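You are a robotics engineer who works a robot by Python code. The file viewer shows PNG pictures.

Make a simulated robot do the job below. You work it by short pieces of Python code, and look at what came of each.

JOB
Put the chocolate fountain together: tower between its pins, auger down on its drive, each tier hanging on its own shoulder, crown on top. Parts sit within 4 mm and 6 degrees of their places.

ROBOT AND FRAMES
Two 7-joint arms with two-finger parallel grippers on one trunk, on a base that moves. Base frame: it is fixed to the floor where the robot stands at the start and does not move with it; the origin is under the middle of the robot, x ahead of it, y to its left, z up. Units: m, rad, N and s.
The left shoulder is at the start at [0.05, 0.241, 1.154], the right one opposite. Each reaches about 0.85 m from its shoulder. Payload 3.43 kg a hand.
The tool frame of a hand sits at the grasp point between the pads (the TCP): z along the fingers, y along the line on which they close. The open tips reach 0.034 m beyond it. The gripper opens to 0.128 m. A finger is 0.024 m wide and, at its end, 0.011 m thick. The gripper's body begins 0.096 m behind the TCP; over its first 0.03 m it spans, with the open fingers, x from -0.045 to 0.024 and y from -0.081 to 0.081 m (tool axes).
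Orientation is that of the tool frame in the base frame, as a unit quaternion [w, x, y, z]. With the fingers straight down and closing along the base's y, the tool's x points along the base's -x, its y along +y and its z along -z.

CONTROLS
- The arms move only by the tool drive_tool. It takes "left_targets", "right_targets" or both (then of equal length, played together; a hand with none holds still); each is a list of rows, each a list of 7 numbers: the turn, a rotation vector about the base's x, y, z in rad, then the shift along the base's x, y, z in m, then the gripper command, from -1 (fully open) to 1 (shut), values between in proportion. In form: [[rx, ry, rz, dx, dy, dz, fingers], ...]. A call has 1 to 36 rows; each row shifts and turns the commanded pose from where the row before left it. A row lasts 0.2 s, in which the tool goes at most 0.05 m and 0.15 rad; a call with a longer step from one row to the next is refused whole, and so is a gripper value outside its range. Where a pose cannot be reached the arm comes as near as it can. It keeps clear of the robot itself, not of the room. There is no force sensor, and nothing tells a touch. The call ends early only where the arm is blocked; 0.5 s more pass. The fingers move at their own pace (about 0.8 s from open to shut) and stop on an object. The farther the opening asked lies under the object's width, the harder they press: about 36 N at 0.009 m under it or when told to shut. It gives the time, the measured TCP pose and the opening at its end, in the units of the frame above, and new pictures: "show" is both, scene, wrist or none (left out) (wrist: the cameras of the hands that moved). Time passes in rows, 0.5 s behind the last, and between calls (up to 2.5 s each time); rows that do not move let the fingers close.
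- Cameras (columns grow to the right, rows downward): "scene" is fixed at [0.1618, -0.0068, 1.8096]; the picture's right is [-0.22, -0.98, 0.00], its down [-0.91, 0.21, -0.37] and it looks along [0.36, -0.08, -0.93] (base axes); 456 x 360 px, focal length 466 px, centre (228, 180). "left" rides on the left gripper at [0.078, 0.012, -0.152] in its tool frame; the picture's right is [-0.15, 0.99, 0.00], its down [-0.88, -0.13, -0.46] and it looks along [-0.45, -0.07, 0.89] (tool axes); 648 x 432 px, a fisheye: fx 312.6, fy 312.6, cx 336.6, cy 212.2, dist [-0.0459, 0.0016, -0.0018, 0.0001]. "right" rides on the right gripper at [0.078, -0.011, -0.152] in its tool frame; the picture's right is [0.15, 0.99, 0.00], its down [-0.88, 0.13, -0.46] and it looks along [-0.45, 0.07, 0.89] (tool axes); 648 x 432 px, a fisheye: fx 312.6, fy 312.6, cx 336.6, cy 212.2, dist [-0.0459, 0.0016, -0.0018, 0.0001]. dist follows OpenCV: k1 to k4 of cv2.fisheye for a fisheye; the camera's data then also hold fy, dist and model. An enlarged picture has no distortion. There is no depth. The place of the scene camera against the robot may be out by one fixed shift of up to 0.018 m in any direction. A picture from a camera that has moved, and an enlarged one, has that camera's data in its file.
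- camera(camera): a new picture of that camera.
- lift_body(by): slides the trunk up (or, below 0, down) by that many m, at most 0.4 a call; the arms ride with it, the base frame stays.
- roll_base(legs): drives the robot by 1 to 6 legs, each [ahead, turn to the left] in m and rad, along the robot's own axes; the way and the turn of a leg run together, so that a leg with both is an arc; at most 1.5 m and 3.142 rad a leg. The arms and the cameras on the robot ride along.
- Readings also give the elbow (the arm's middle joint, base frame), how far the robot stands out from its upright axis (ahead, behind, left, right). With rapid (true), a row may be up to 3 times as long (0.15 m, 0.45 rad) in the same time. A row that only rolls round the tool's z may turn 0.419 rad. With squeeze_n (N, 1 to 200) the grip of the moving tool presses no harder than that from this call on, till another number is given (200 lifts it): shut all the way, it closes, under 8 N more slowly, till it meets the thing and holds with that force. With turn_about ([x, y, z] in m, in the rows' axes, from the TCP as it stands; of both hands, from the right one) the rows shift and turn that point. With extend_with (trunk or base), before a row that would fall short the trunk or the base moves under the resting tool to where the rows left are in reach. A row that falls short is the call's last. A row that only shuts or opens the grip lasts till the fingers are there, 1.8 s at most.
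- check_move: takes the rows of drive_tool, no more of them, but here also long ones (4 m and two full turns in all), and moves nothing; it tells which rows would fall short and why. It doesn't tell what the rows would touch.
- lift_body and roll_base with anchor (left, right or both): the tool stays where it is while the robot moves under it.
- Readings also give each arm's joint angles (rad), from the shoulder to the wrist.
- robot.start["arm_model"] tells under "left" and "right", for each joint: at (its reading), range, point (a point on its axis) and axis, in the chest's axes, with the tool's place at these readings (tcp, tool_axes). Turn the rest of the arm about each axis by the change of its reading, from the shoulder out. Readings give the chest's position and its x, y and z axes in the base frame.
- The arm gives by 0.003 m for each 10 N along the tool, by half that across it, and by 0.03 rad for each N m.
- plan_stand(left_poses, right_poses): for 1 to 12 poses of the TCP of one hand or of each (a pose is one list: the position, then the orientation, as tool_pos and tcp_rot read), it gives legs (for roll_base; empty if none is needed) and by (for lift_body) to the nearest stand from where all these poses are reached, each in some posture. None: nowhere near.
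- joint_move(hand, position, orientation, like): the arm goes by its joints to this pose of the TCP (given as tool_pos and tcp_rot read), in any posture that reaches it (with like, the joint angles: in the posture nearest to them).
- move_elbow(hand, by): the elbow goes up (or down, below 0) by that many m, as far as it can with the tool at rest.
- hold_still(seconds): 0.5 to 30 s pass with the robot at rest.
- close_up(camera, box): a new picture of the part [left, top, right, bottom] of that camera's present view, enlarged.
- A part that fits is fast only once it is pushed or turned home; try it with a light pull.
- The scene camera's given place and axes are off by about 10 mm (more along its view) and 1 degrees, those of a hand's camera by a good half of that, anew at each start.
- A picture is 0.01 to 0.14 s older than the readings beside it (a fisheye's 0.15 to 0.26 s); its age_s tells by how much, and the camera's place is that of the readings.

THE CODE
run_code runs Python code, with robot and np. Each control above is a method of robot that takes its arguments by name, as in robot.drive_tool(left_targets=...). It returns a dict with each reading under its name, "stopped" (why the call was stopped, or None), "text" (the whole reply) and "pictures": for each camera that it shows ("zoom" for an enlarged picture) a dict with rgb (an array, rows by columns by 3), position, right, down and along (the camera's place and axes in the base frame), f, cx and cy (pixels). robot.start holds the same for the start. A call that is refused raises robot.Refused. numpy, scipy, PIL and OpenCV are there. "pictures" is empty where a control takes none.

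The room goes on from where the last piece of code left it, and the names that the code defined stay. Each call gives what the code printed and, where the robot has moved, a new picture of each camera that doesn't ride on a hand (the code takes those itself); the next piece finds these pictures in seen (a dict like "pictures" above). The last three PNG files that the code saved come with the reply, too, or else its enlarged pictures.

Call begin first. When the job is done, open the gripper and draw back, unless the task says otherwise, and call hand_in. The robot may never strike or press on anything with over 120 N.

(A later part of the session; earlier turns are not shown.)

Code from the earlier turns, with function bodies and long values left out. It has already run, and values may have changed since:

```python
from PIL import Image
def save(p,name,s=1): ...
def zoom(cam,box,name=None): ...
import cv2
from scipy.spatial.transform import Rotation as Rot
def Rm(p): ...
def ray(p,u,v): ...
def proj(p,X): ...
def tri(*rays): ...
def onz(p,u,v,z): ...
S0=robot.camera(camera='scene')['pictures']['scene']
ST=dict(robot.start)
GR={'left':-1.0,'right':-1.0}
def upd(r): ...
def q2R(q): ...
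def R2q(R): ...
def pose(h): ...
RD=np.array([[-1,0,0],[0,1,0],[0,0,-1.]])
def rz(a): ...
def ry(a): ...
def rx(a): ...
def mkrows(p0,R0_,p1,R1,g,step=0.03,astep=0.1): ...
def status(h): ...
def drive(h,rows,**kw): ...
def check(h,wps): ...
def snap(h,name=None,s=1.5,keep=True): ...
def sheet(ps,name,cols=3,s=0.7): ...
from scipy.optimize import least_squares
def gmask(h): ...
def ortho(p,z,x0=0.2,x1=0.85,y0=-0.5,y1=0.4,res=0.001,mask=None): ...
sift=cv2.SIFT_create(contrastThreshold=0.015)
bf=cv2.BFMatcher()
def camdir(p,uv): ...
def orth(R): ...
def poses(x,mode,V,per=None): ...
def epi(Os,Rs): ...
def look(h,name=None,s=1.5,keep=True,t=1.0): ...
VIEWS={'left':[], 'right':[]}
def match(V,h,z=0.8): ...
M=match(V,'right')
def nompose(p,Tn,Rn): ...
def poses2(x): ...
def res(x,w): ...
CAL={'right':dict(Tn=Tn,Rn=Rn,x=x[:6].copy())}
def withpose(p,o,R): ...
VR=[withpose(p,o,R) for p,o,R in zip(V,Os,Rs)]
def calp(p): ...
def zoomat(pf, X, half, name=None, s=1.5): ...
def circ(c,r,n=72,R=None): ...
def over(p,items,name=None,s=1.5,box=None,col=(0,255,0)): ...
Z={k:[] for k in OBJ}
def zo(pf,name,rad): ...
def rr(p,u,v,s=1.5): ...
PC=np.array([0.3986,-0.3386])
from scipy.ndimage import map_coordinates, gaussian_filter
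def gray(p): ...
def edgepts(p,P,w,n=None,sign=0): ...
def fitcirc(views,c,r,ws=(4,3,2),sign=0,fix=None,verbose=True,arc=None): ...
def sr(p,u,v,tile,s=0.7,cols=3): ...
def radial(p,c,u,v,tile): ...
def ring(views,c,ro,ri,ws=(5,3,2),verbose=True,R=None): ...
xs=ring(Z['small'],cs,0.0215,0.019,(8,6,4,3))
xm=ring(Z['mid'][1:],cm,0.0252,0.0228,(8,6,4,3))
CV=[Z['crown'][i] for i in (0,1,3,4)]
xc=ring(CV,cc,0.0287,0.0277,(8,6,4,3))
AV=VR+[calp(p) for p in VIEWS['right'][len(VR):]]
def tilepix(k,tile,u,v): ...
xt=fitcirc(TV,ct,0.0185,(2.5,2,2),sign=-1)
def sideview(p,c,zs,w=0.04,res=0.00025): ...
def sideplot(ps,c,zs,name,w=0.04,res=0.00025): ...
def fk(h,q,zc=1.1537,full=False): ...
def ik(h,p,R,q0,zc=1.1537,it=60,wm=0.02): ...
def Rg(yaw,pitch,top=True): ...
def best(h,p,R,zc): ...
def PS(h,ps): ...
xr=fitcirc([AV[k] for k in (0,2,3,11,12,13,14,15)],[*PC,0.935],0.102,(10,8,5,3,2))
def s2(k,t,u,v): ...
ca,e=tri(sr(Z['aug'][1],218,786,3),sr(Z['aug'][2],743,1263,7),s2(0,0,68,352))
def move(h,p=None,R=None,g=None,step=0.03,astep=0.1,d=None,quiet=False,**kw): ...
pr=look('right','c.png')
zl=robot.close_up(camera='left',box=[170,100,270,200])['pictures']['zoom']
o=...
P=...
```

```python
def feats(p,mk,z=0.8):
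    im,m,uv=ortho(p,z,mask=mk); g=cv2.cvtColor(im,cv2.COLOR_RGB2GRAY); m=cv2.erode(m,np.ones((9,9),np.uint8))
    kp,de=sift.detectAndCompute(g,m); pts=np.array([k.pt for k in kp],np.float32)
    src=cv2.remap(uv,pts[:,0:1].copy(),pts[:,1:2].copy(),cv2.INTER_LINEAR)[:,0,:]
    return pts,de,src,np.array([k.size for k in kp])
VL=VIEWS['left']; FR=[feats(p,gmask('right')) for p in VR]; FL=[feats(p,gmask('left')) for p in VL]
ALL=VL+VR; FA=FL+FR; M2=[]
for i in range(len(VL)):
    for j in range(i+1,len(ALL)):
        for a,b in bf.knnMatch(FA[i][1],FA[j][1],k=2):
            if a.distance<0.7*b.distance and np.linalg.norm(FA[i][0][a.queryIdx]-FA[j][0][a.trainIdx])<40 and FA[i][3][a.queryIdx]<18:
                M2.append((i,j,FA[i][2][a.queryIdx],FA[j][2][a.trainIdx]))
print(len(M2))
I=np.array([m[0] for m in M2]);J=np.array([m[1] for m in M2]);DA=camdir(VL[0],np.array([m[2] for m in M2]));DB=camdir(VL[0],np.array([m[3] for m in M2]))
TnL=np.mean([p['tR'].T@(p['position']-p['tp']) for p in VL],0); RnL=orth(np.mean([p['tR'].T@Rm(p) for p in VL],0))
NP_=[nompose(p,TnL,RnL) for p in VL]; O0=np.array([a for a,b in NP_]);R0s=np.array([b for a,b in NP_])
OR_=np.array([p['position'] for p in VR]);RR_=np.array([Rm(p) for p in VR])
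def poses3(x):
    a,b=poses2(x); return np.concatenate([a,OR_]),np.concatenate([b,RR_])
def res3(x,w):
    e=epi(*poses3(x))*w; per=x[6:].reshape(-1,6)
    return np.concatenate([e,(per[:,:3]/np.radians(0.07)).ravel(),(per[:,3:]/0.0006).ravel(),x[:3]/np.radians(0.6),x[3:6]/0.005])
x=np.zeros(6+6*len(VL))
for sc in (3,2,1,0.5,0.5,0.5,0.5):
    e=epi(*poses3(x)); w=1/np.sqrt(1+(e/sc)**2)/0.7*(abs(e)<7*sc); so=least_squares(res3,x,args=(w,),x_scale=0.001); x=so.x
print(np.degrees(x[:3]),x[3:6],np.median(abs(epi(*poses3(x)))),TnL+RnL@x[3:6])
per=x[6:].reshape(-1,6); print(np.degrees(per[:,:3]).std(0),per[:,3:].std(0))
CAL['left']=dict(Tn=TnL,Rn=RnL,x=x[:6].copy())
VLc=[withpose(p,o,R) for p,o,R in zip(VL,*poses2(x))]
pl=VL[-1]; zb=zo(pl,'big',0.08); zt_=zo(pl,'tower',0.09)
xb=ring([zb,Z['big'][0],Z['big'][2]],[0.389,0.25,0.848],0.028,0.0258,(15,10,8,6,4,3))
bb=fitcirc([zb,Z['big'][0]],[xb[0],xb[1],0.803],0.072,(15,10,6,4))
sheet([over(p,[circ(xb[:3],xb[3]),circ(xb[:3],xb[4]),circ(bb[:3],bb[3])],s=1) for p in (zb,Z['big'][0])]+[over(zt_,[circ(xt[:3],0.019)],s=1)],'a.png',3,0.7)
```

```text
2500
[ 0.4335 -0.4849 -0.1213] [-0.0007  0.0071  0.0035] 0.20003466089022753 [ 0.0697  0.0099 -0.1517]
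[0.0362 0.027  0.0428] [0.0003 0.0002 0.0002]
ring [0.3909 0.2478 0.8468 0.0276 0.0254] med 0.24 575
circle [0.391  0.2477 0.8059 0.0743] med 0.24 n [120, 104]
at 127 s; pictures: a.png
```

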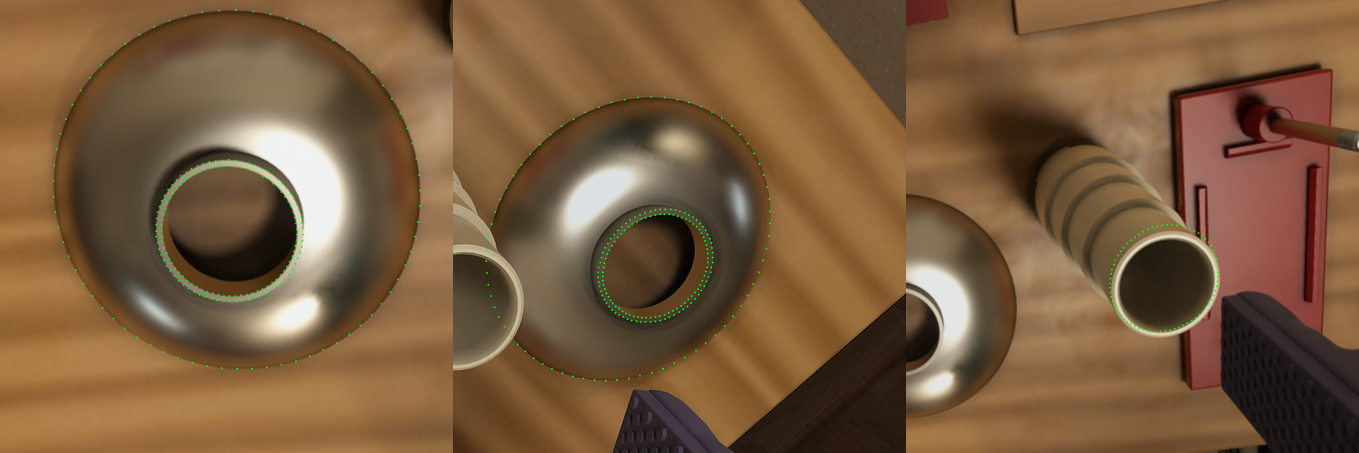

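```python
MAPV=VR+VLc; MAPF=FR+FL
def reg(pf,verbose=True):
    pc=calp0(pf); F=feats(pc,gmask(pf['hand'])); ms=[]
    for j,G in enumerate(MAPF):
        for a,b in bf.knnMatch(F[1],G[1],k=2):
            if a.distance<0.7*b.distance and np.linalg.norm(F[0][a.queryIdx]-G[0][a.trainIdx])<40 and F[3][a.queryIdx]<18: ms.append((j,F[2][a.queryIdx],G[2][a.trainIdx]))
    if len(ms)<30:
        if verbose: print('reg: few',len(ms))
        return pc
    jj=[m[0] for m in ms]; da=camdir(pc,np.array([m[1] for m in ms])); db=camdir(pc,np.array([m[2] for m in ms]))
    b=np.einsum('nij,nj->ni',np.array([Rm(MAPV[j]) for j in jj]),db); Ob=np.array([MAPV[j]['position'] for j in jj])
    def P_(x): return pc['position']+x[3:],Rot.from_rotvec(x[:3]).as_matrix()@Rm(pc)
    def ep(x):
        o,R=P_(x); a=da@R.T; t=Ob-o; t=t/np.linalg.norm(t,axis=1)[:,None]
        return 312*np.einsum('ni,ni->n',np.cross(a,b),t)/np.sqrt((np.cross(t,a)**2).sum(1)+(np.cross(t,b)**2).sum(1))
    x=np.zeros(6)
    for sc in (1.5,0.8,0.5,0.5):
        e=ep(x); w=1/np.sqrt(1+(e/sc)**2)/1.0*(abs(e)<6*sc)
        x=least_squares(lambda x:np.concatenate([ep(x)*w,x[:3]/np.radians(0.1),x[3:]/0.0008]),x,x_scale=0.001).x
    if verbose: print('reg n',len(ms),'rot',np.degrees(x[:3]).round(2),'mm',(x[3:]*1000).round(1),'med',np.median(abs(ep(np.zeros(6)))).round(2),np.median(abs(ep(x))).round(2))
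    pf['reg']=P_(x); return withpose(pf,*pf['reg'])
def calp0(p):
    c=CAL[p['hand']]; o,R=nompose(p,c['Tn'],c['Rn']); x=c['x']
    return withpose(p,o+R@x[3:6],R@Rot.from_rotvec(x[:3]).as_matrix())
def calp(p): return withpose(p,*p['reg']) if 'reg' in p else calp0(p)
reg(pl); zt2=zo(pl,'tower',0.09); over(zt2,[circ(xt[:3],0.019)],'c.png',s=1)
print(fitcirc([zt2],xt[:3],0.019,(10,6,4),sign=-1,fix=[2]))
check('left',[([0.44,0.42,1.17],Rg(-80,40))])
check('right',[([0.40,-0.17,1.16],RD),([0.40,-0.17,1.16],rz(-90)@RD),([0.40,-0.17,1.16],rz(-179)@RD)])
```

```text
reg n 482 rot [-0.01 -0.02  0.02] mm [ 0.2 -0.1 -0.2] med 0.06 0.03
circle [0.4482 0.1275 1.0244 0.0184] med 0.51 n [119]
[0.4482 0.1275 1.0244 0.0184]
every row is in reach
every row is in reach
at 127 s; pictures: scene, c.png
```

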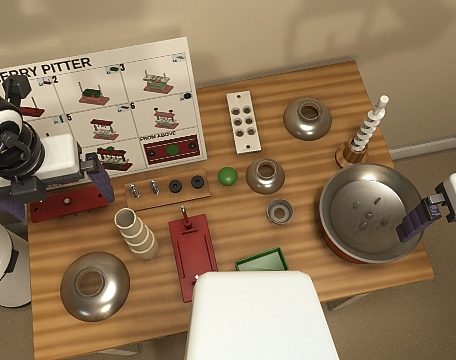

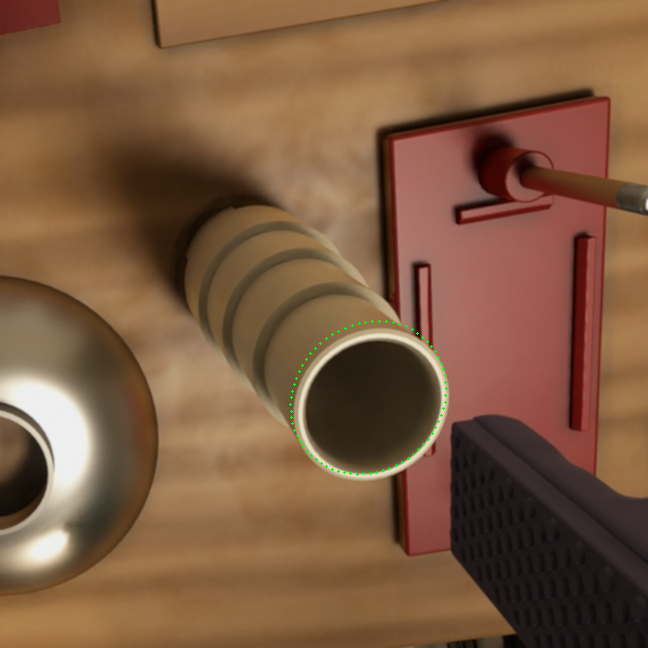

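```python
def ridge(p,c,r,w=3):
    # bright thin ring centre in a single view, fixed z and r
    x=np.array(c,float)
    for ww in (w,w*0.7,2):
        P=circ(x,r,90); uv=proj(p,P); N=uv-uv.mean(0); N/=np.linalg.norm(N,axis=1)[:,None]
        ss=np.arange(-ww,ww+.01,0.2); Q=uv[:,None]+ss[None,:,None]*N[:,None]; g=gray(p).sum(-1)
        G=map_coordinates(g,[Q[...,1],Q[...,0]],order=3,mode='nearest'); k=G.argmax(1); ok=(k>0)&(k<len(ss)-1); q=uv+ss[k][:,None]*N
        s=least_squares(lambda y:((proj(p,circ([y[0],y[1],x[2]],r,90))-q)*N).sum(1)[ok],x[:2],loss='cauchy',f_scale=0.4,x_scale=0.001); x[:2]=s.x
    return x,np.median(abs(s.fun)),ok.sum()
RY=[]
for nm,VV in (('R',VR),('L',VLc)):
    for k,p in enumerate(VV):
        u,v=proj(p,xt[:3])[0]
        if not(10<u<638 and 10<v<422) or gmask(p['hand'])[int(v),int(u)]==0: continue
        x_,m,n=ridge(p,[0.4495,0.128,1.0244],0.0174)
        if m<0.3 and n>70:
            d=x_-p['position']; RY.append((nm,k,(np.array(p['position']),d/np.linalg.norm(d)))); print(nm,k,x_,round(m,2),n,p['position'])
for nm in 'RL': print(nm,tri(*[r for a,k,r in RY if a==nm]))
print(tri(*[r for a,k,r in RY]))
for z_ in (Z['tower'][1],Z['tower'][2],zt2): print(ridge(z_,[0.4495,0.128,1.0244],0.0174,10))
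```

```text
R 0 [0.4505 0.1293 1.0244] 0.18 90 [ 0.3476 -0.1683  1.1495]
R 1 [0.4505 0.1276 1.0244] 0.14 90 [ 0.3477 -0.129   1.2304]
R 2 [0.4505 0.1289 1.0244] 0.16 90 [ 0.3479 -0.2171  1.1866]
R 3 [0.45   0.1276 1.0244] 0.13 90 [ 0.4199 -0.1681  1.202 ]
R 8 [0.4501 0.1275 1.0244] 0.21 75 [ 0.3576 -0.0409  1.2701]
R 10 [0.4501 0.128  1.0244] 0.17 90 [ 0.4283 -0.1677  1.2708]
R 11 [0.4503 0.1276 1.0244] 0.03 90 [ 0.3471 -0.3193  1.2801]
R (array([0.45  , 0.1269, 1.0251]), [0.0003, 0.0003, 0.0002, 0.0003, 0.0001, 0.0002, 0.0003])
Traceback (most recent call last):
  File "code30", line 19, in <module>
    for nm in 'RL': print(nm,tri(*[r for a,k,r in RY if a==nm]))
                             ~~~^^^^^^^^^^^^^^^^^^^^^^^^^^^^^^^
  File "code3", line 24, in tri
    X=np.linalg.solve(A,b)
numpy.linalg.LinAlgError: Singular matrix
at 127 s; pictures: none, as the robot has not moved
```

```python
for z_ in (Z['tower'][1],Z['tower'][2],zt2): print(ridge(z_,[0.4495,0.128,1.0244],0.0174,10),z_['position'])
for k,p in enumerate(VLc):
    u,v=proj(p,xt[:3])[0]
    print(k,round(u),round(v),ridge(p,[0.4495,0.128,1.0244],0.0174,4),p['position'])
# zoom vs fisheye consistency for the same rest
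a=np.asarray(zt2['rgb']).astype(np.uint8); yy,xx=np.mgrid[:648,:648]; D=camdir(zt2,np.stack([xx.ravel(),yy.ravel()],1))@Rm(zt2).T
pc=calp(pl); uv=proj(pc,pc['position']+D).astype(np.float32).reshape(648,648,2); b=cv2.remap(np.asarray(pl['rgb']).astype(np.uint8),uv[...,0],uv[...,1],cv2.INTER_CUBIC)
ga=cv2.GaussianBlur(cv2.cvtColor(a,cv2.COLOR_RGB2GRAY),(0,0),5);gb=cv2.cvtColor(b,cv2.COLOR_RGB2GRAY)
c=cv2.goodFeaturesToTrack(ga,60,0.02,30,blockSize=15); c1,st,_=cv2.calcOpticalFlowPyrLK(ga,gb,c,None,winSize=(51,51)); print('zoom->fish px',np.median((c1-c)[:,0],0),zt2['f'])
```

```text
(array([0.4495, 0.13  , 1.0244]), np.float64(0.4979799166818961), np.int64(90)) [0.4234 0.0445 1.2807]
(array([0.4493, 0.1297, 1.0244]), np.float64(0.5469011290212494), np.int64(90)) [0.4234 0.0446 1.2806]
(array([0.4484, 0.1278, 1.0244]), np.float64(0.8508792116528552), np.int64(90)) [0.5295 0.1903 1.3012]
0 164 205 (array([0.45  , 0.129 , 1.0244]), np.float64(0.28924258241866574), np.int64(90)) [0.3501 0.3412 1.3019]
1 252 229 (array([0.4505, 0.1284, 1.0244]), np.float64(0.39639848587415555), np.int64(75)) [0.4132 0.3032 1.2922]
2 365 109 (array([0.4497, 0.1279, 1.0244]), np.float64(0.5364074839430073), np.int64(90)) [0.3634 0.1416 1.2862]
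3 498 135 (array([0.4498, 0.1276, 1.0244]), np.float64(0.35737163478240896), np.int64(90)) [ 0.3797 -0.0102  1.2819]
4 432 205 (array([0.4498, 0.1276, 1.0244]), np.float64(0.385648565627672), np.int64(90)) [ 0.3817 -0.0665  1.2776]
5 475 118 (array([0.45  , 0.1279, 1.0244]), np.float64(0.5045979304623842), np.int64(90)) [0.4008 0.1116 1.2887]
6 369 95 (array([0.4494, 0.1287, 1.0244]), np.float64(0.6192679860166147), np.int64(90)) [0.4541 0.0928 1.3009]
7 381 78 (array([0.4495, 0.1275, 1.0244]), np.float64(0.7695688512261724), np.int64(90)) [0.4884 0.1359 1.3035]
8 418 146 (array([0.4494, 0.1282, 1.0244]), np.float64(0.7030187633007126), np.int64(90)) [0.5295 0.1903 1.3012]
zoom->fish px [-2.6379 -1.7339] 1122.6
at 127 s; pictures: none, as the robot has not moved
```

```python
def fixc(p):
    if not p.get('_fx'): p['cx']-=0.5; p['cy']-=0.5; p['_fx']=True
    return p
for h in VIEWS:
    for p in VIEWS[h]: fixc(p); p.pop('reg',None)
for k in Z:
    for p in Z[k]: fixc(p)
V=VIEWS['right'][:14]; VL=VIEWS['left'][:9]; RAW=VL+V; nL=9
MM=[(i+nL,j+nL,a,b) for i,j,a,b in M]+M2
I=np.array([m[0] for m in MM]);J=np.array([m[1] for m in MM]);DA=camdir(V[0],np.array([m[2] for m in MM]));DB=camdir(V[0],np.array([m[3] for m in MM]))
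NP_=[nompose(p,CAL[p['hand']]['Tn'],CAL[p['hand']]['Rn']) for p in RAW]; O0=np.array([a for a,b in NP_]);R0s=np.array([b for a,b in NP_]); hi=np.array([0]*9+[1]*14)
def poses4(x):
    mt=x[:12].reshape(2,6)[hi]; per=x[12:].reshape(-1,6)
    return O0+np.einsum('nij,nj->ni',R0s,mt[:,3:])+per[:,3:], Rot.from_rotvec(per[:,:3]).as_matrix()@R0s@Rot.from_rotvec(mt[:,:3]).as_matrix()
def res4(x,w):
    per=x[12:].reshape(-1,6); mt=x[:12].reshape(2,6)
    return np.concatenate([epi(*poses4(x))*w,(per[:,:3]/np.radians(0.06)).ravel(),(per[:,3:]/0.0005).ravel(),(mt[:,:3]/np.radians(0.6)).ravel(),(mt[:,3:]/0.005).ravel()])
OLD={h:CAL[h]['x'].copy() for h in CAL}
x=np.zeros(12+6*23); x[:6]=OLD['left']; x[6:12]=OLD['right']
for sc in (1,0.5,0.4,0.4,0.4):
    e=epi(*poses4(x)); w=1/np.sqrt(1+(e/sc)**2)/0.6*(abs(e)<7*sc); so=least_squares(res4,x,args=(w,),x_scale=0.001); x=so.x
print(np.median(abs(epi(*poses4(x)))))
for i,h in enumerate(('left','right')):
    CAL[h]['x']=x[6*i:6*i+6].copy(); print(h,np.degrees(CAL[h]['x'][:3]),CAL[h]['Tn']+CAL[h]['Rn']@CAL[h]['x'][3:],'old',np.degrees(OLD[h][:3]),CAL[h]['Tn']+CAL[h]['Rn']@OLD[h][3:])
for p,o,R in zip(RAW,*poses4(x)): p['reg']=(o,R)
VLc=[calp(p) for p in VL]; VR=[calp(p) for p in V]; MAPV=VR+VLc
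_snap=snap
def snap(h,name=None,s=1.5,keep=True): return fixc(_snap(h,name,s,keep))
_zoomat=zoomat
def zoomat(pf,X,half,name=None,s=1.5): return fixc(_zoomat(pf,X,half,name,s))
for p in VIEWS['right'][14:]: reg(p)
for k in Z:
    for z_ in Z[k]:
        src=[p for p in VIEWS[z_['hand']] if np.allclose(p['tp'],z_['tp'],atol=1e-6)]
        pc=calp(src[-1]); z_['position']=np.array(pc['position']); z_['right'],z_['down'],z_['along']=pc['right'],pc['down'],pc['along']
for z_ in (Z['tower'][1],Z['tower'][2],Z['tower'][-1]): print(ridge(z_,[0.4495,0.128,1.0244],0.0174,10),z_['position'])
A,B,C_=Z['pan'][:3]
print('drive',tri(rr(A,536,621),rr(B,485,611),rr(C_,461,639)))
pins=np.array([tri(rr(A,*a),rr(B,*b),rr(C_,*c))[0] for b,c,a in [((333,392),(255,454),(332,660)),((692,445),(592,516),(567,510)),((293,764),(241,798),(506,844)),((637,812),(555,867),(731,715))]]); print(pins.mean(0))
xs=ring(Z['small'],xs[:3],xs[3],xs[4],(6,4,3)); xm=ring(Z['mid'][1:],xm[:3],xm[3],xm[4],(6,4,3)); xc=ring(CV,xc[:3],xc[3],xc[4],(6,4,3)); xb=ring([zb,Z['big'][0],Z['big'][2]],xb[:3],xb[3],xb[4],(8,6,4,3))
```

```text
0.2310932928908199
left [ 0.5071 -0.5522 -0.1706] [ 0.0699  0.01   -0.1515] old [ 0.4335 -0.4849 -0.1213] [ 0.0697  0.0099 -0.1517]
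right [ 0.5418 -0.1753  0.4981] [ 0.072  -0.0178 -0.1508] old [ 0.4774 -0.1169  0.5637] [ 0.0718 -0.0178 -0.151 ]
reg n 443 rot [ 0.01 -0.02 -0.06] mm [ 0.  -0.2  0.3] med 0.36 0.28
reg n 624 rot [-0.08  0.02 -0.03] mm [ 0.  -0.7 -0.4] med 0.55 0.31
reg n 873 rot [-0.01  0.07  0.09] mm [-0.7 -0.1 -0.1] med 0.54 0.28
reg n 481 rot [0.02 0.02 0.05] mm [-0.1  0.3 -0.2] med 0.29 0.24
reg n 418 rot [-0.02  0.   -0.01] mm [-0.  -0.3  0.2] med 0.42 0.4
reg n 809 rot [ 0.04 -0.01  0.  ] mm [ 0.2  0.1 -0.1] med 0.29 0.26
reg n 1093 rot [ 0.    0.02 -0.01] mm [ 0.3 -0.5 -0.2] med 0.28 0.24
reg n 955 rot [-0.04 -0.03 -0.04] mm [ 0.3 -0.3  0. ] med 0.35 0.2
reg n 986 rot [-0.04 -0.03 -0.04] mm [ 0.2 -0.3  0.1] med 0.37 0.21
reg n 935 rot [-0.04 -0.03 -0.03] mm [ 0.2 -0.4  0.1] med 0.35 0.22
reg n 291 rot [-0.01 -0.03 -0.02] mm [ 0.3 -0.2 -0.1] med 0.32 0.28
(array([0.4497, 0.1288, 1.0244]), np.float64(0.41343312182689174), np.int64(90)) [0.4235 0.0441 1.2805]
(array([0.4495, 0.1288, 1.0244]), np.float64(0.4550380744694723), np.int64(90)) [0.4234 0.0442 1.2804]
(array([0.4488, 0.1281, 1.0244]), np.float64(0.6852683395332281), np.int64(90)) [0.5296 0.1903 1.3011]
drive (array([ 0.398 , -0.3394,  0.9091]), [0.0001, 0.0002, 0.0001])
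[ 0.3981 -0.3393  0.929 ]
ring [ 0.5628 -0.1685  0.8425  0.0219  0.0196] med 0.26 952
ring [ 0.6886 -0.3053  0.8435  0.0248  0.0226] med 0.27 720
ring [ 0.4636 -0.1767  0.8304  0.029   0.0279] med 0.25 891
ring [0.3907 0.2483 0.8427 0.0279 0.0256] med 0.49 579
at 127 s; pictures: none, as the robot has not moved
```

```python
PC=np.array([0.398,-0.3393]); TW=np.array([0.4494,0.1284])
move('left',[0.44,0.44,1.17],Rg(-80,40))
move('right',[0.40,-0.17,1.16],RD)
move('right',R=rz(-90)@RD,astep=0.14); move('right',R=rz(-180)@RD,astep=0.14)
look('left','a.png')
check('right',[([0.55,-0.22,1.10],Rg(-35,35)),([0.62,-0.26,0.97],Rg(-35,35)),([0.68,-0.30,0.86],Rg(-35,35))])
```

```text
left t 130.4 pos [0.4381 0.4382 1.1703] z [ 0.1139 -0.6354 -0.7638] y [-0.9848 -0.1735 -0.0026] open 0.1279 q [ 2.306  1.318 -2.089  1.244 -0.766  1.716 -1.365] elb [0.1276, 0.539, 1.2749] stopped None
right t 132.5 pos [ 0.3985 -0.1685  1.1585] z [-0.002 -0.004 -1.   ] y [-0.002  1.    -0.004] open 0.1281 q [ 2.227  0.703 -1.82   1.859 -1.045  1.623 -2.039] elb [0.2491, -0.4282, 1.3716] stopped None
right t 135.2 pos [ 0.3994 -0.1691  1.1594] z [ 0.0014 -0.0042 -1.    ] y [ 1.     -0.0042  0.0014] open 0.1281 q [ 2.412  0.651 -2.054  1.861 -0.934  1.489 -0.548] elb [0.2273, -0.4127, 1.4079] stopped None
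right t 138.0 pos [ 0.3991 -0.1691  1.1591] z [ 0.006 -0.002 -1.   ] y [-0.006 -1.     0.002] open 0.1281 q [ 2.499  0.611 -2.171  1.868 -0.871  1.417  0.974] elb [0.2171, -0.4051, 1.4278] stopped None
every row is in reach
at 139 s; pictures: scene, a.png
```

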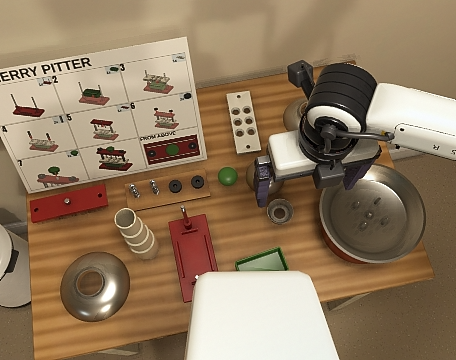

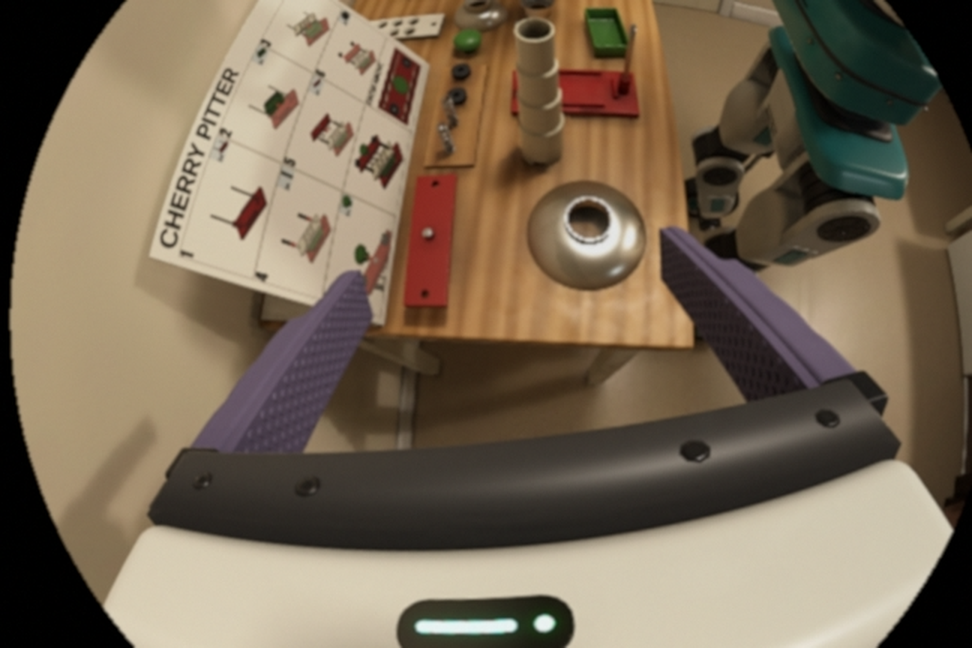

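```python
check('left',[([0.50,0.46,1.10],Rg(-100,75)),([0.47,0.45,0.95],Rg(-100,80))])
move('left',[0.48,0.46,1.10],Rg(-90,70)); r=move('left',[0.47,0.45,0.95],Rg(-90,80))
pl=look('left','a.png'); reg(pl)
zb2=zo(pl,'big',0.08); zt3=zo(pl,'tower',0.13)
sideplot([zb2],xb,(0.77,0.87),'b.png',w=0.09,res=0.00015)
sideplot([zt3],TW,(0.77,1.05),'c.png',w=0.05,res=0.00025)
```

```text
left hand would fall short: row 1, 2 (row 1: joint 6 at its end (1 is at the shoulder); short by 0.04 m and 0.297 rad; no clear posture reaches the last pose from here; it does with the base 0.2 m ahead and 0.0 to the left; with extend_with the robot looks for a place from which the rows are in reach)
SHORT 0.01158101895344276 0.06771546229420274 ['left hand out of reach, approached as far as the arm can: row 6 (row 6: joint 6 at its end (1 is at the shoulder); short by 0.011 m and 0.07 rad)']
left t 140.6 pos [0.4754 0.4564 1.11  ] z [ 0.0203 -0.9158 -0.4012] y [-0.9997 -0.0228  0.0014] open 0.1279 q [ 1.737  0.983 -2.269  0.461 -0.003  2.019 -1.976] elb [0.2353, 0.491, 1.2402] stopped None
SHORT 0.1339924624745737 0.19898078488907872 ['left hand out of reach, approached as far as the arm can: row 2 (row 2: joint 6 at its end (1 is at the shoulder); short by 0.026 m and 0.035 rad)']
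left t 141.4 pos [0.4719 0.4546 1.0839] z [ 0.0186 -0.9313 -0.3639] y [-0.9998 -0.0208  0.0022] open 0.1279 q [ 1.627  0.972 -2.231  0.426  0.037  2.026 -2.025] elb [0.2357, 0.4873, 1.2205] stopped None
reg n 31 rot [ 0.01  0.01 -0.01] mm [-0.1  0.  -0.1] med 0.4 0.33
at 142 s; pictures: scene, a.png, b.png, c.png
```

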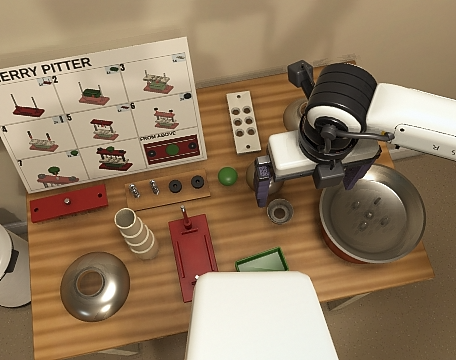

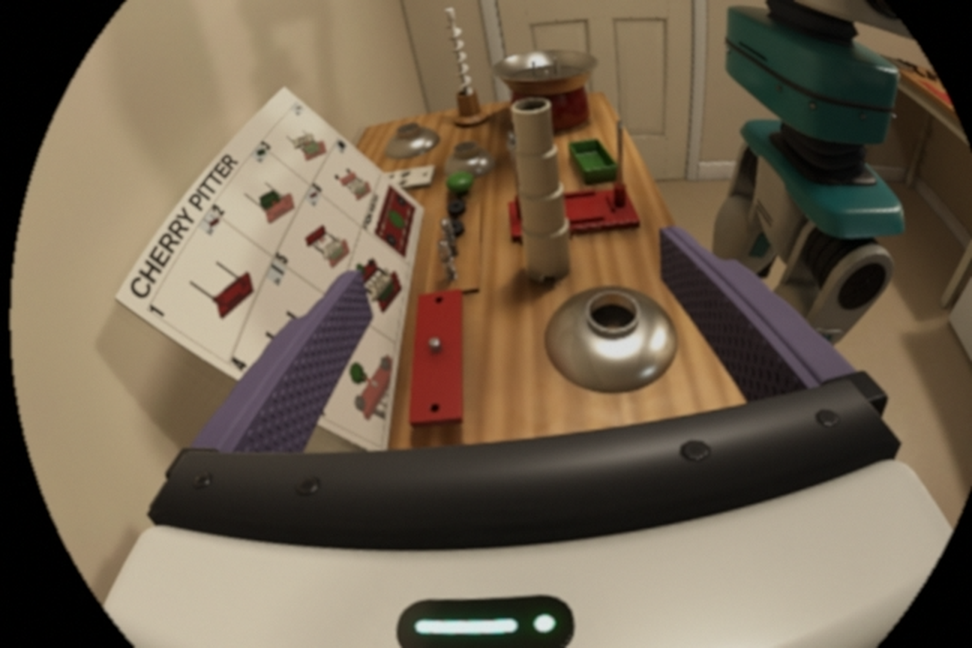

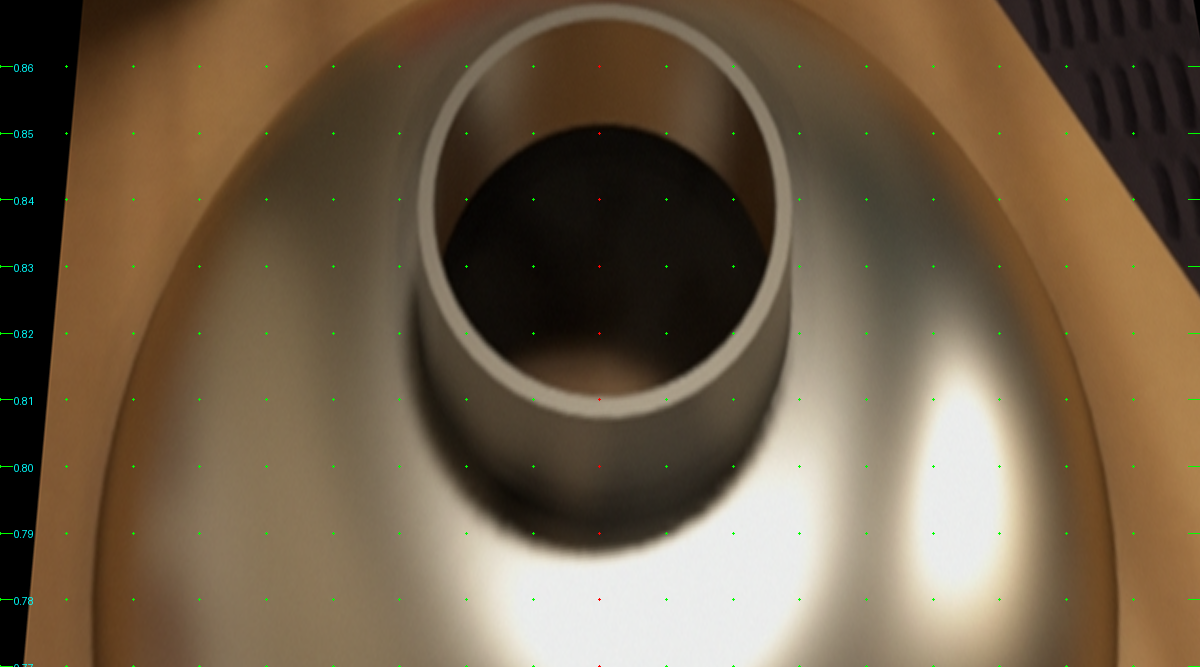

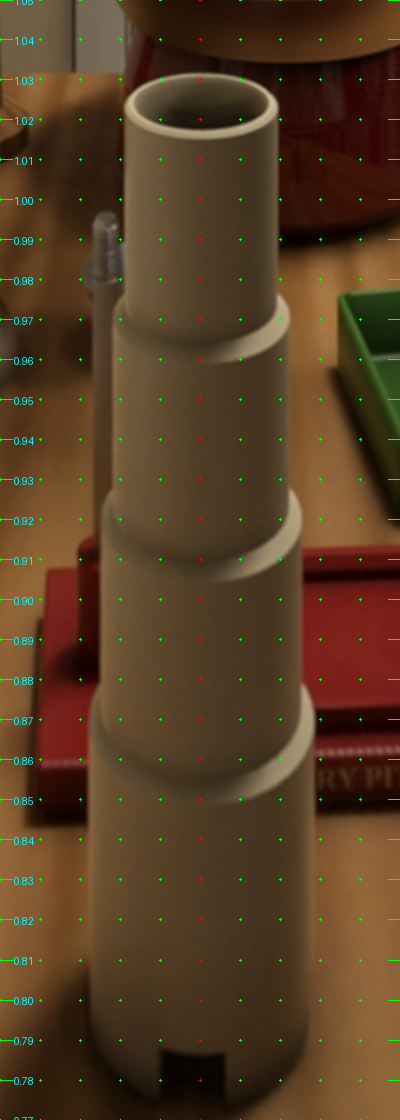

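```python
def cyl(c,r,z0,z1,n=16,dz=0.01):
    return np.concatenate([circ([c[0],c[1],z_],r,n) for z_ in np.linspace(z0,z1,max(2,int((z1-z0)/dz)+1))])
def tiercloud(c,zt,rb,ro): return np.concatenate([cyl(c,ro,zt-0.018,zt),cyl(c,rb,zt-0.043,zt-0.036,32),cyl(c,(rb+ro)/2,zt-0.026,zt-0.025,24)])
def towercloud(c,z0): return np.concatenate([cyl(c,0.028,z0,z0+0.072),cyl(c,0.025,z0+0.072,z0+0.122),cyl(c,0.022,z0+0.122,z0+0.172),cyl(c,0.019,z0+0.172,z0+0.224)])
OBS={'pan':cyl(PC,0.106,0.80,0.93,48),'post1':cyl([0.334,0.027],0.005,0.8,0.95,4),'post2':cyl([0.476,0.029],0.005,0.8,0.95,4),
 'auger':np.concatenate([cyl([0.569,-0.383],0.015,0.8,1.03),cyl([0.569,-0.383],0.008,1.03,1.06)]),'holder':cyl([0.569,-0.383],0.023,0.8,0.86),
 'tower':towercloud(TW,0.8),'big':tiercloud(xb,0.843,0.075,0.028),'mid':tiercloud(xm,0.843,0.061,0.025),'small':tiercloud(xs,0.843,0.046,0.022),
 'crown':cyl(xc,0.029,0.8,0.831),'ball':cyl([0.577,-0.073],0.024,0.8,0.85),'tray':np.array([[a,b,0.83] for a in np.linspace(0.31,0.385,6) for b in np.linspace(-0.15,-0.03,10)]),
 'poster':np.array([[0.63+0.16*t,b,0.8+0.29*t] for t in np.linspace(0,1,15) for b in np.linspace(-0.04,0.38,20)]),
 'table':np.array([[a,b,0.8] for a in np.arange(0.265,0.84,0.01) for b in np.arange(-0.46,0.38,0.01)])}
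def boxd(Q,lo,hi): return np.linalg.norm(np.maximum(np.maximum(np.array(lo)-Q,Q-np.array(hi)),0),axis=1)
def segd(P,a,b):
    t=np.clip((P-a)@(b-a)/((b-a)@(b-a)),0,1); return np.linalg.norm(P-a-t[:,None]*(b-a),axis=1)
def clear(h,p,R,el,op=0.128,skip=()):
    out={}; sh=np.array([0.05,0.241 if h=='left' else -0.241,ST['chest position'][2]]); w=p-0.236*R[:,2]
    for k,P in OBS.items():
        if k in skip: continue
        Q=(P-p)@R; Qa=Q.copy(); Qa[:,1]=abs(Qa[:,1])
        ds={'fing':min(boxd(Qa,[-0.012,op/2,-0.02],[0.012,op/2+0.014,0.034]).min(),boxd(Qa,[-0.016,op/2,-0.096],[0.016,op/2+0.022,-0.02]).min()),'body':boxd(Q,[-0.045,-0.081,-0.126],[0.024,0.081,-0.096]).min(),
            'back':boxd(Q,[-0.05,-0.07,-0.19],[0.045,0.07,-0.126]).min(),'cam':boxd(Q,[0.04,-0.035,-0.19],[0.095,0.035,-0.14]).min(),
            'wrist':np.linalg.norm(P-w,axis=1).min()-0.06,'fore':segd(P,w,el).min()-0.055,'elb':np.linalg.norm(P-el,axis=1).min()-0.07,'upper':segd(P,sh,el).min()-0.06}
        b=min(ds,key=ds.get); out[k]=(ds[b],b)
    return out
def sim(h,wps,op=0.128,skip=(),thr=0.05,q=None,start=None):
    p0,R0_=pose(h) if start is None else start; q=np.array(ST[h+'_joint angles']) if q is None else q; zc=ST['chest position'][2]
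    for p,R in wps:
        p=np.array(p,float); rv=Rot.from_matrix(R@R0_.T).as_rotvec(); n=max(1,int(max(np.linalg.norm(p-p0)/0.02,np.linalg.norm(rv)/0.1))); worst={}; em=0
        for t in np.linspace(0,1,n+1)[1:]:
            pp=p0+t*(p-p0); RR=Rot.from_rotvec(rv*t).as_matrix()@R0_; q,e,m,el=ik(h,pp,RR,q,zc,it=8); em=max(em,e)
            for k,v in clear(h,pp,RR,el,op,skip).items():
                if k not in worst or v[0]<worst[k][0]: worst[k]=v
        print(' ->',p,'ikerr %.3f'%em,'q',q.round(1),'el',el.round(2),{k:(round(float(v[0]),3),v[1]) for k,v in worst.items() if v[0]<thr}); p0,R0_=p,R
def ok(h,wps):
    p0,R0_=pose(h); rows=[]
    for p,R in wps:
        rows.append([*map(float,Rot.from_matrix(R@R0_.T).as_rotvec()),*map(float,np.array(p)-p0),GR[h]]); p0,R0_=np.array(p),R
    t=robot.check_move(**{h+'_targets':rows})['text']
    if 'every row is in reach' not in t: print(t); return False
    return True
def go(h,wps,**kw):
    assert ok(h,wps)
    for p,R in wps:
        r=move(h,p,R,quiet=True,**kw); assert not r['stopped'] and not r.get('short')
    status(h)
def tiergrip(c,ztop,yaw,pitch,depth=0.015,fwd=0.003):
    R=Rg(yaw,pitch); f=np.array([np.cos(np.radians(yaw)),np.sin(np.radians(yaw)),0])
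    corner=np.array([c[0],c[1],ztop-depth])-fwd*f
    return corner-R@np.array([-0.011,0,0.034]),R
def gcmd(op): return float(np.clip(1-2*op/0.128,-1,1))
go('left',[([0.42,0.44,1.20],Rg(-80,55))])
pg,Rgm=tiergrip(xm,0.843,-35,35); print(pg)
W=[([0.56,-0.22,1.08],Rgm),(pg+[-0.02,0.014,0.07],Rgm),(pg+[0,0,0.03],Rgm),(pg,Rgm)]
sim('right',W,0.08); print(ok('right',W))
```

```text
left t 143.8 pos [0.4214 0.4396 1.1998] z [ 0.1469 -0.8028 -0.5779] y [-0.9837 -0.1795 -0.0007] open 0.1279 q [ 2.334  1.398 -2.108  1.197 -0.56   1.751 -1.398] elb [0.1086, 0.5427, 1.2638] stopped None
[ 0.6776 -0.2975  0.8622]
 -> [ 0.56 -0.22  1.08] ikerr 0.000 q [ 2.4  0.3 -2.5  1.8 -1.5  1.   1.8] el [ 0.27 -0.32  1.43] {}
 -> [ 0.6576 -0.2835  0.9322] ikerr 0.001 q [ 1.9  0.3 -2.6  1.3 -1.7  0.8  1.7] el [ 0.34 -0.32  1.3 ] {'auger': (0.041, 'body')}
 -> [ 0.6776 -0.2975  0.8922] ikerr 0.000 q [ 1.8  0.3 -2.6  1.1 -1.7  0.8  1.7] el [ 0.35 -0.32  1.27] {'auger': (0.037, 'body'), 'mid': (0.021, 'fing')}
 -> [ 0.6776 -0.2975  0.8622] ikerr 0.000 q [ 1.7  0.3 -2.6  1.1 -1.7  0.7  1.7] el [ 0.35 -0.31  1.24] {'pan': (0.044, 'body'), 'auger': (0.037, 'body'), 'holder': (0.05, 'fing'), 'mid': (0.009, 'fing'), 'table': (0.027, 'fing')}
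True
at 144 s; pictures: scene
```

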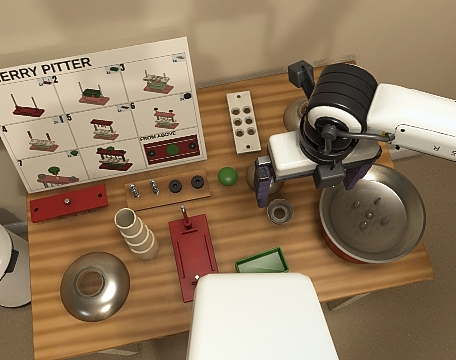

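```python
GR['right']=gcmd(0.08)
go('right',W[:3])
pr=look('right','a.png'); reg(pr); z1=zoomat(pr,[xm[0],xm[1],0.843],60)
xm2=ring([z1]+Z['mid'][1:],xm[:3],xm[3],xm[4],(10,6,4,3))
over(z1,[circ(xm[:3],xm[3]),circ(xm[:3],xm[4])],'b.png',s=1.3)
```

```text
right t 148.6 pos [ 0.6781 -0.2975  0.8902] z [ 0.4703 -0.3329 -0.8173] y [-0.5762 -0.8173  0.0014] open 0.0802 q [ 1.609  0.44  -2.15   1.143 -1.991  0.986  1.607] elb [0.338, -0.3563, 1.2162] stopped None
reg n 44 rot [ 0.   -0.02 -0.  ] mm [0.3 0.  0.1] med 0.38 0.21
ring [ 0.6887 -0.3053  0.8435  0.0248  0.0226] med 0.27 721
at 150 s; pictures: scene, a.png, b.png
```

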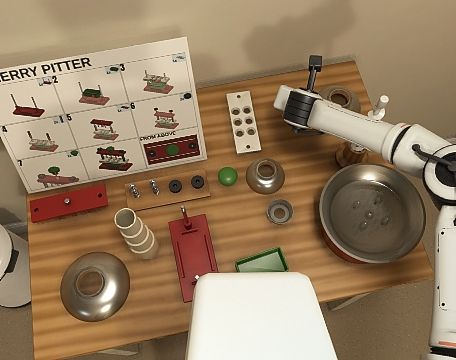

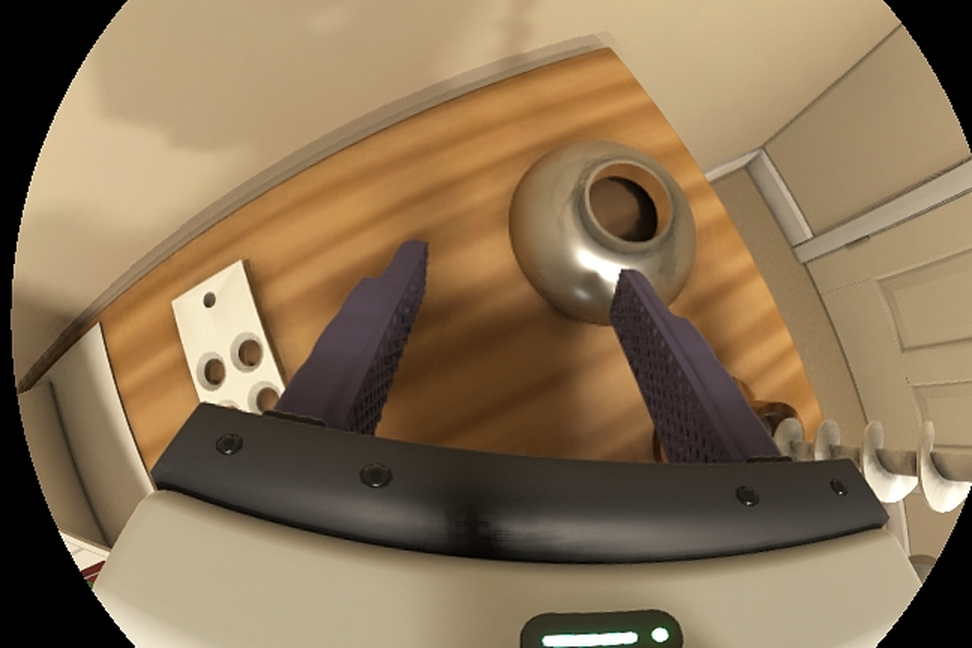

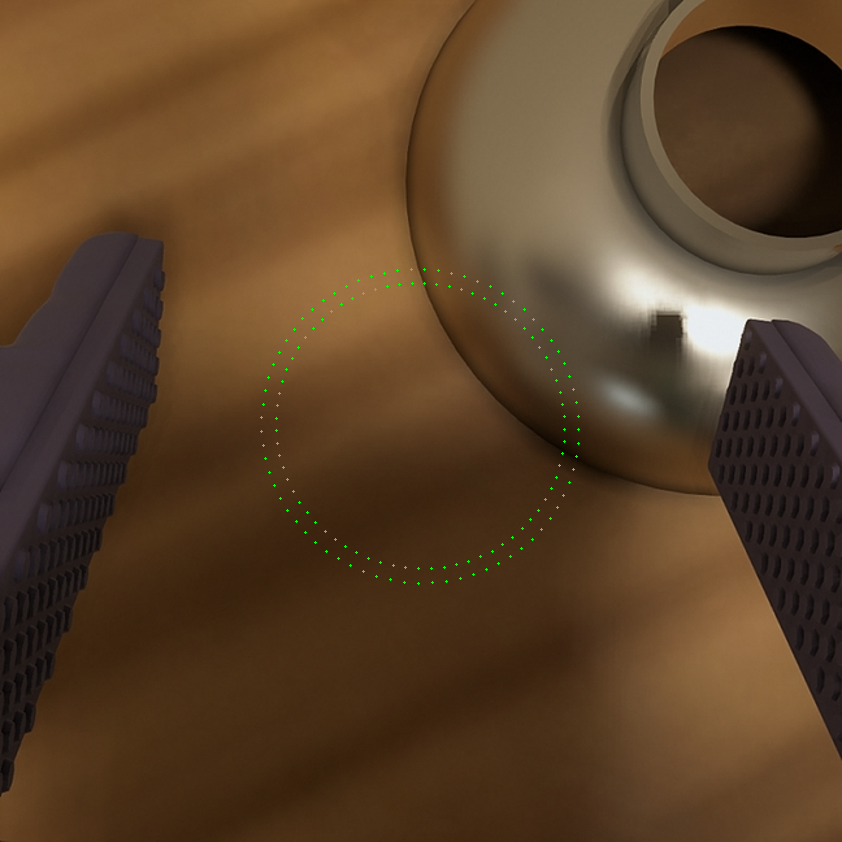

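```python
print(ST['chest position'],ST['robot x, y, heading'])
pc=calp(pr); X=onz(pc,628/1.5,203/1.5,0.843); print(X)
z1=zoomat(pr,X,60); 
def ring1(views,c,ro,ri,ws=(12,8,5,3),fixz=True):
    x=np.array([*c[:3],ro,ri],float)
    for w in ws:
        E=[(edgepts(p,circ(x[:3],x[3],120),w,sign=-1),edgepts(p,circ(x[:3],x[4],120),w,sign=1)) for p in views]
        def f(y):
            out=[]
            for p,(a,b) in zip(views,E):
                out.append(((proj(p,circ(y[:3],ro,120))-a[0])*a[1]).sum(1)[a[2]]); out.append(((proj(p,circ(y[:3],ri,120))-b[0])*b[1]).sum(1)[b[2]])
            if fixz: out.append([1e5*(y[2]-c[2])])
            return np.concatenate(out)
        s=least_squares(f,x[:3],loss='soft_l1',f_scale=1.0,x_scale=0.001); x[:3]=s.x
    print('ring1',x,'med',np.median(abs(s.fun)).round(2),len(s.fun)); return x
xm2=ring1([z1],X,xm[3],xm[4],(20,12,8,5,3)); print('moved by',xm2[:2]-xm[:2])
over(z1,[circ(xm2[:3],xm[3]),circ(xm2[:3],xm[4]),circ([*xm2[:2],0.803],0.06)],'a.png',s=1.3)
zs=robot.close_up(camera='scene',box=[250,60,440,210])['pictures']['zoom']; save(zs,'b.png',2)
Sn=robot.camera(camera='scene')['pictures']['scene']
Image.fromarray(np.concatenate([S0['rgb'],Sn['rgb'],(S0['rgb']//2+Sn['rgb']//2)],1).astype(np.uint8)).save('c.png')
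```

```text
[0.0002, 0.0007, 1.2194] [-0.0004, -0.0024, -0.003]
[ 0.7067 -0.383   0.843 ]
ring1 [ 0.7071 -0.3848  0.843   0.0248  0.0226] med 0.5 210
moved by [ 0.0184 -0.0795]
at 150 s; pictures: a.png, b.png, c.png
```

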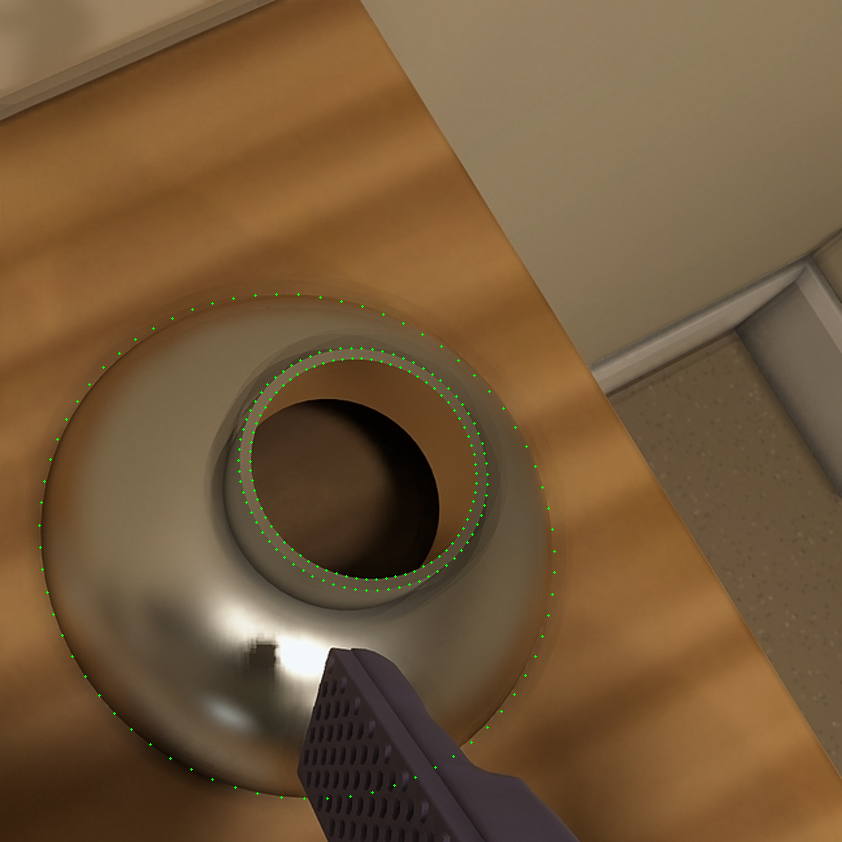

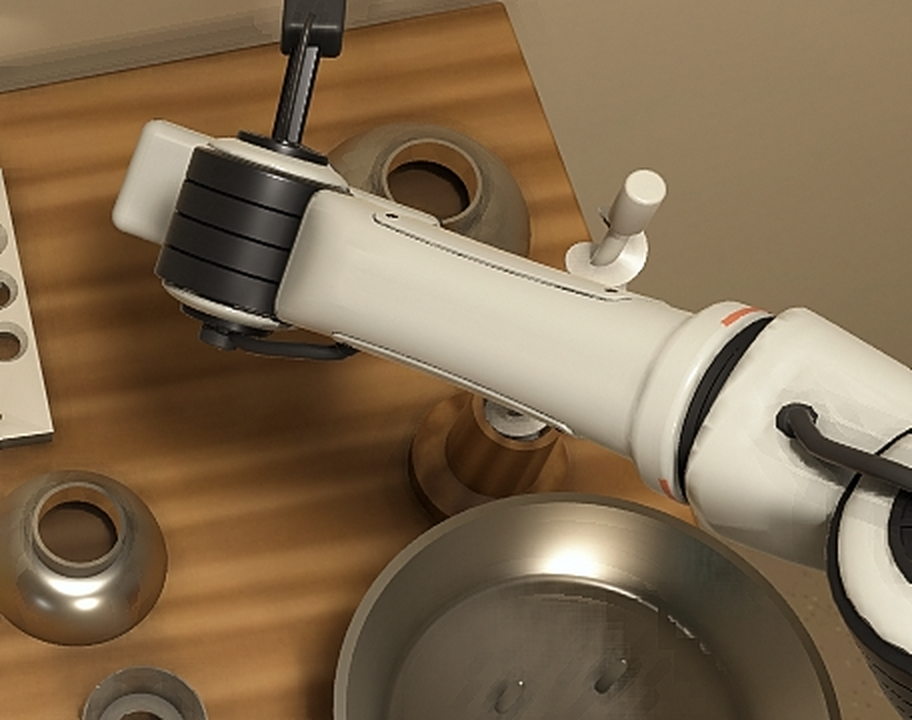

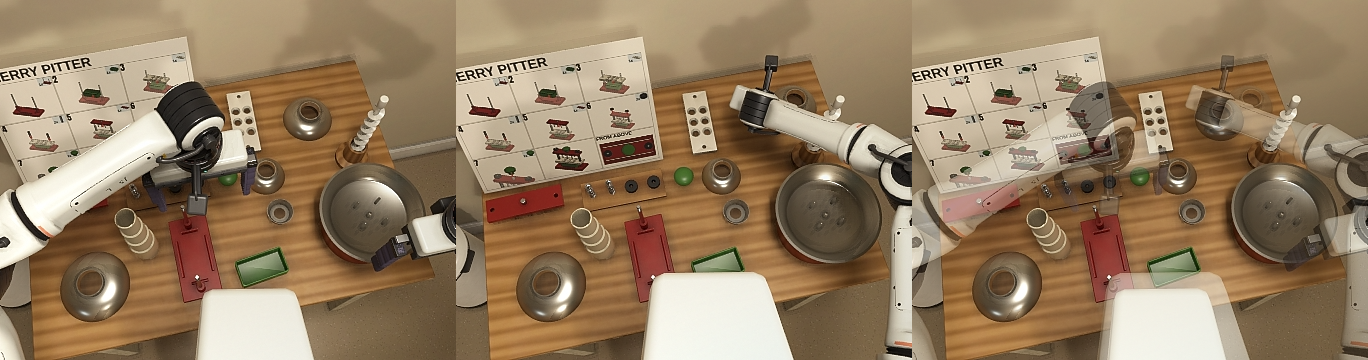

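```python
xm[:2]=xm2[:2]; OBS['mid']=tiercloud(xm,0.843,0.061,0.025)
q0=np.array(ST['right_joint angles']); zc0=ST['chest position'][2]
for zc in (1.22,1.14):
    ST['chest position'][2]=zc
    for yaw in (-50,-60,-70,-80):
        for pitch in (25,35,45,55):
            p,R=tiergrip(xm,0.843,yaw,pitch); q,e,m,el=ik('right',p,R,q0,zc,it=30)
            c=clear('right',p,R,el,0.07,skip=('mid','table'))
            print(zc,yaw,pitch,'err %.3f'%e,'q4 %.2f'%q[3],'m %.2f'%m,{k:(round(float(v[0]),3),v[1]) for k,v in c.items() if v[0]<0.06})
ST['chest position'][2]=zc0
```

```text
1.22 -50 25 err 0.000 q4 0.29 m 0.26 {'auger': (0.009, 'body'), 'holder': (0.056, 'fing')}
1.22 -50 35 err 0.000 q4 0.70 m 0.67 {'auger': (0.009, 'body'), 'holder': (0.047, 'fing')}
1.22 -50 45 err 0.000 q4 0.85 m 0.58 {'pan': (0.046, 'back'), 'auger': (0.009, 'body'), 'holder': (0.038, 'fing')}
1.22 -50 55 err 0.000 q4 0.90 m 0.41 {'pan': (0.034, 'back'), 'auger': (0.009, 'body'), 'holder': (0.027, 'body')}
1.22 -60 25 err 0.015 q4 0.03 m 0.00 {'auger': (0.023, 'body'), 'holder': (0.053, 'fing')}
1.22 -60 35 err 0.000 q4 0.38 m 0.35 {'auger': (0.023, 'body'), 'holder': (0.047, 'fing')}
1.22 -60 45 err 0.000 q4 0.56 m 0.52 {'auger': (0.023, 'body'), 'holder': (0.043, 'fing')}
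1.22 -60 55 err 0.000 q4 0.58 m 0.51 {'auger': (0.028, 'body'), 'holder': (0.039, 'fing')}
1.22 -70 25 err 0.032 q4 0.03 m 0.00 {'auger': (0.033, 'body'), 'holder': (0.054, 'fing')}
1.22 -70 35 err 0.020 q4 0.03 m 0.00 {'auger': (0.033, 'body'), 'holder': (0.051, 'fing')}
1.22 -70 45 err 0.016 q4 0.03 m 0.00 {'auger': (0.038, 'body'), 'holder': (0.049, 'fing')}
1.22 -70 55 err 0.019 q4 0.10 m 0.06 {'auger': (0.048, 'body'), 'holder': (0.049, 'fing')}
1.22 -80 25 err 0.051 q4 0.03 m 0.00 {'auger': (0.04, 'body'), 'holder': (0.058, 'fing')}
1.22 -80 35 err 0.046 q4 0.03 m 0.00 {'auger': (0.045, 'body'), 'holder': (0.057, 'fing')}
1.22 -80 45 err 0.048 q4 0.03 m 0.00 {'auger': (0.056, 'body'), 'holder': (0.057, 'fing')}
1.22 -80 55 err 0.056 q4 0.05 m 0.01 {'holder': (0.058, 'fing')}
1.14 -50 25 err 0.000 q4 0.58 m 0.55 {'auger': (0.009, 'body'), 'holder': (0.056, 'fing')}
1.14 -50 35 err 0.000 q4 0.88 m 0.68 {'auger': (0.009, 'body'), 'holder': (0.047, 'fing')}
1.14 -50 45 err 0.000 q4 1.03 m 0.62 {'pan': (0.046, 'back'), 'auger': (0.009, 'body'), 'holder': (0.038, 'fing')}
1.14 -50 55 err 0.000 q4 1.11 m 0.46 {'pan': (0.034, 'back'), 'auger': (0.009, 'body'), 'holder': (0.027, 'body')}
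1.14 -60 25 err 0.000 q4 0.27 m 0.24 {'auger': (0.023, 'body'), 'holder': (0.053, 'fing')}
1.14 -60 35 err 0.000 q4 0.66 m 0.63 {'auger': (0.023, 'body'), 'holder': (0.047, 'fing')}
1.14 -60 45 err 0.000 q4 0.81 m 0.63 {'auger': (0.023, 'body'), 'holder': (0.043, 'fing')}
1.14 -60 55 err 0.000 q4 0.87 m 0.55 {'pan': (0.057, 'fore'), 'auger': (0.028, 'body'), 'holder': (0.039, 'fing')}
1.14 -70 25 err 0.017 q4 0.03 m 0.00 {'auger': (0.033, 'body'), 'holder': (0.054, 'fing')}
1.14 -70 35 err 0.002 q4 0.13 m 0.10 {'auger': (0.033, 'body'), 'holder': (0.051, 'fing')}
1.14 -70 45 err 0.000 q4 0.40 m 0.36 {'auger': (0.038, 'body'), 'holder': (0.049, 'fing')}
1.14 -70 55 err 0.000 q4 0.42 m 0.38 {'auger': (0.048, 'body'), 'holder': (0.049, 'fing')}
1.14 -80 25 err 0.036 q4 0.03 m 0.00 {'auger': (0.04, 'body'), 'holder': (0.058, 'fing')}
1.14 -80 35 err 0.029 q4 0.03 m 0.00 {'auger': (0.045, 'body'), 'holder': (0.057, 'fing')}
1.14 -80 45 err 0.027 q4 0.03 m 0.00 {'auger': (0.056, 'body'), 'holder': (0.057, 'fing')}
1.14 -80 55 err 0.032 q4 0.09 m 0.06 {'holder': (0.058, 'fing')}
at 150 s; pictures: none, as the robot has not moved
```

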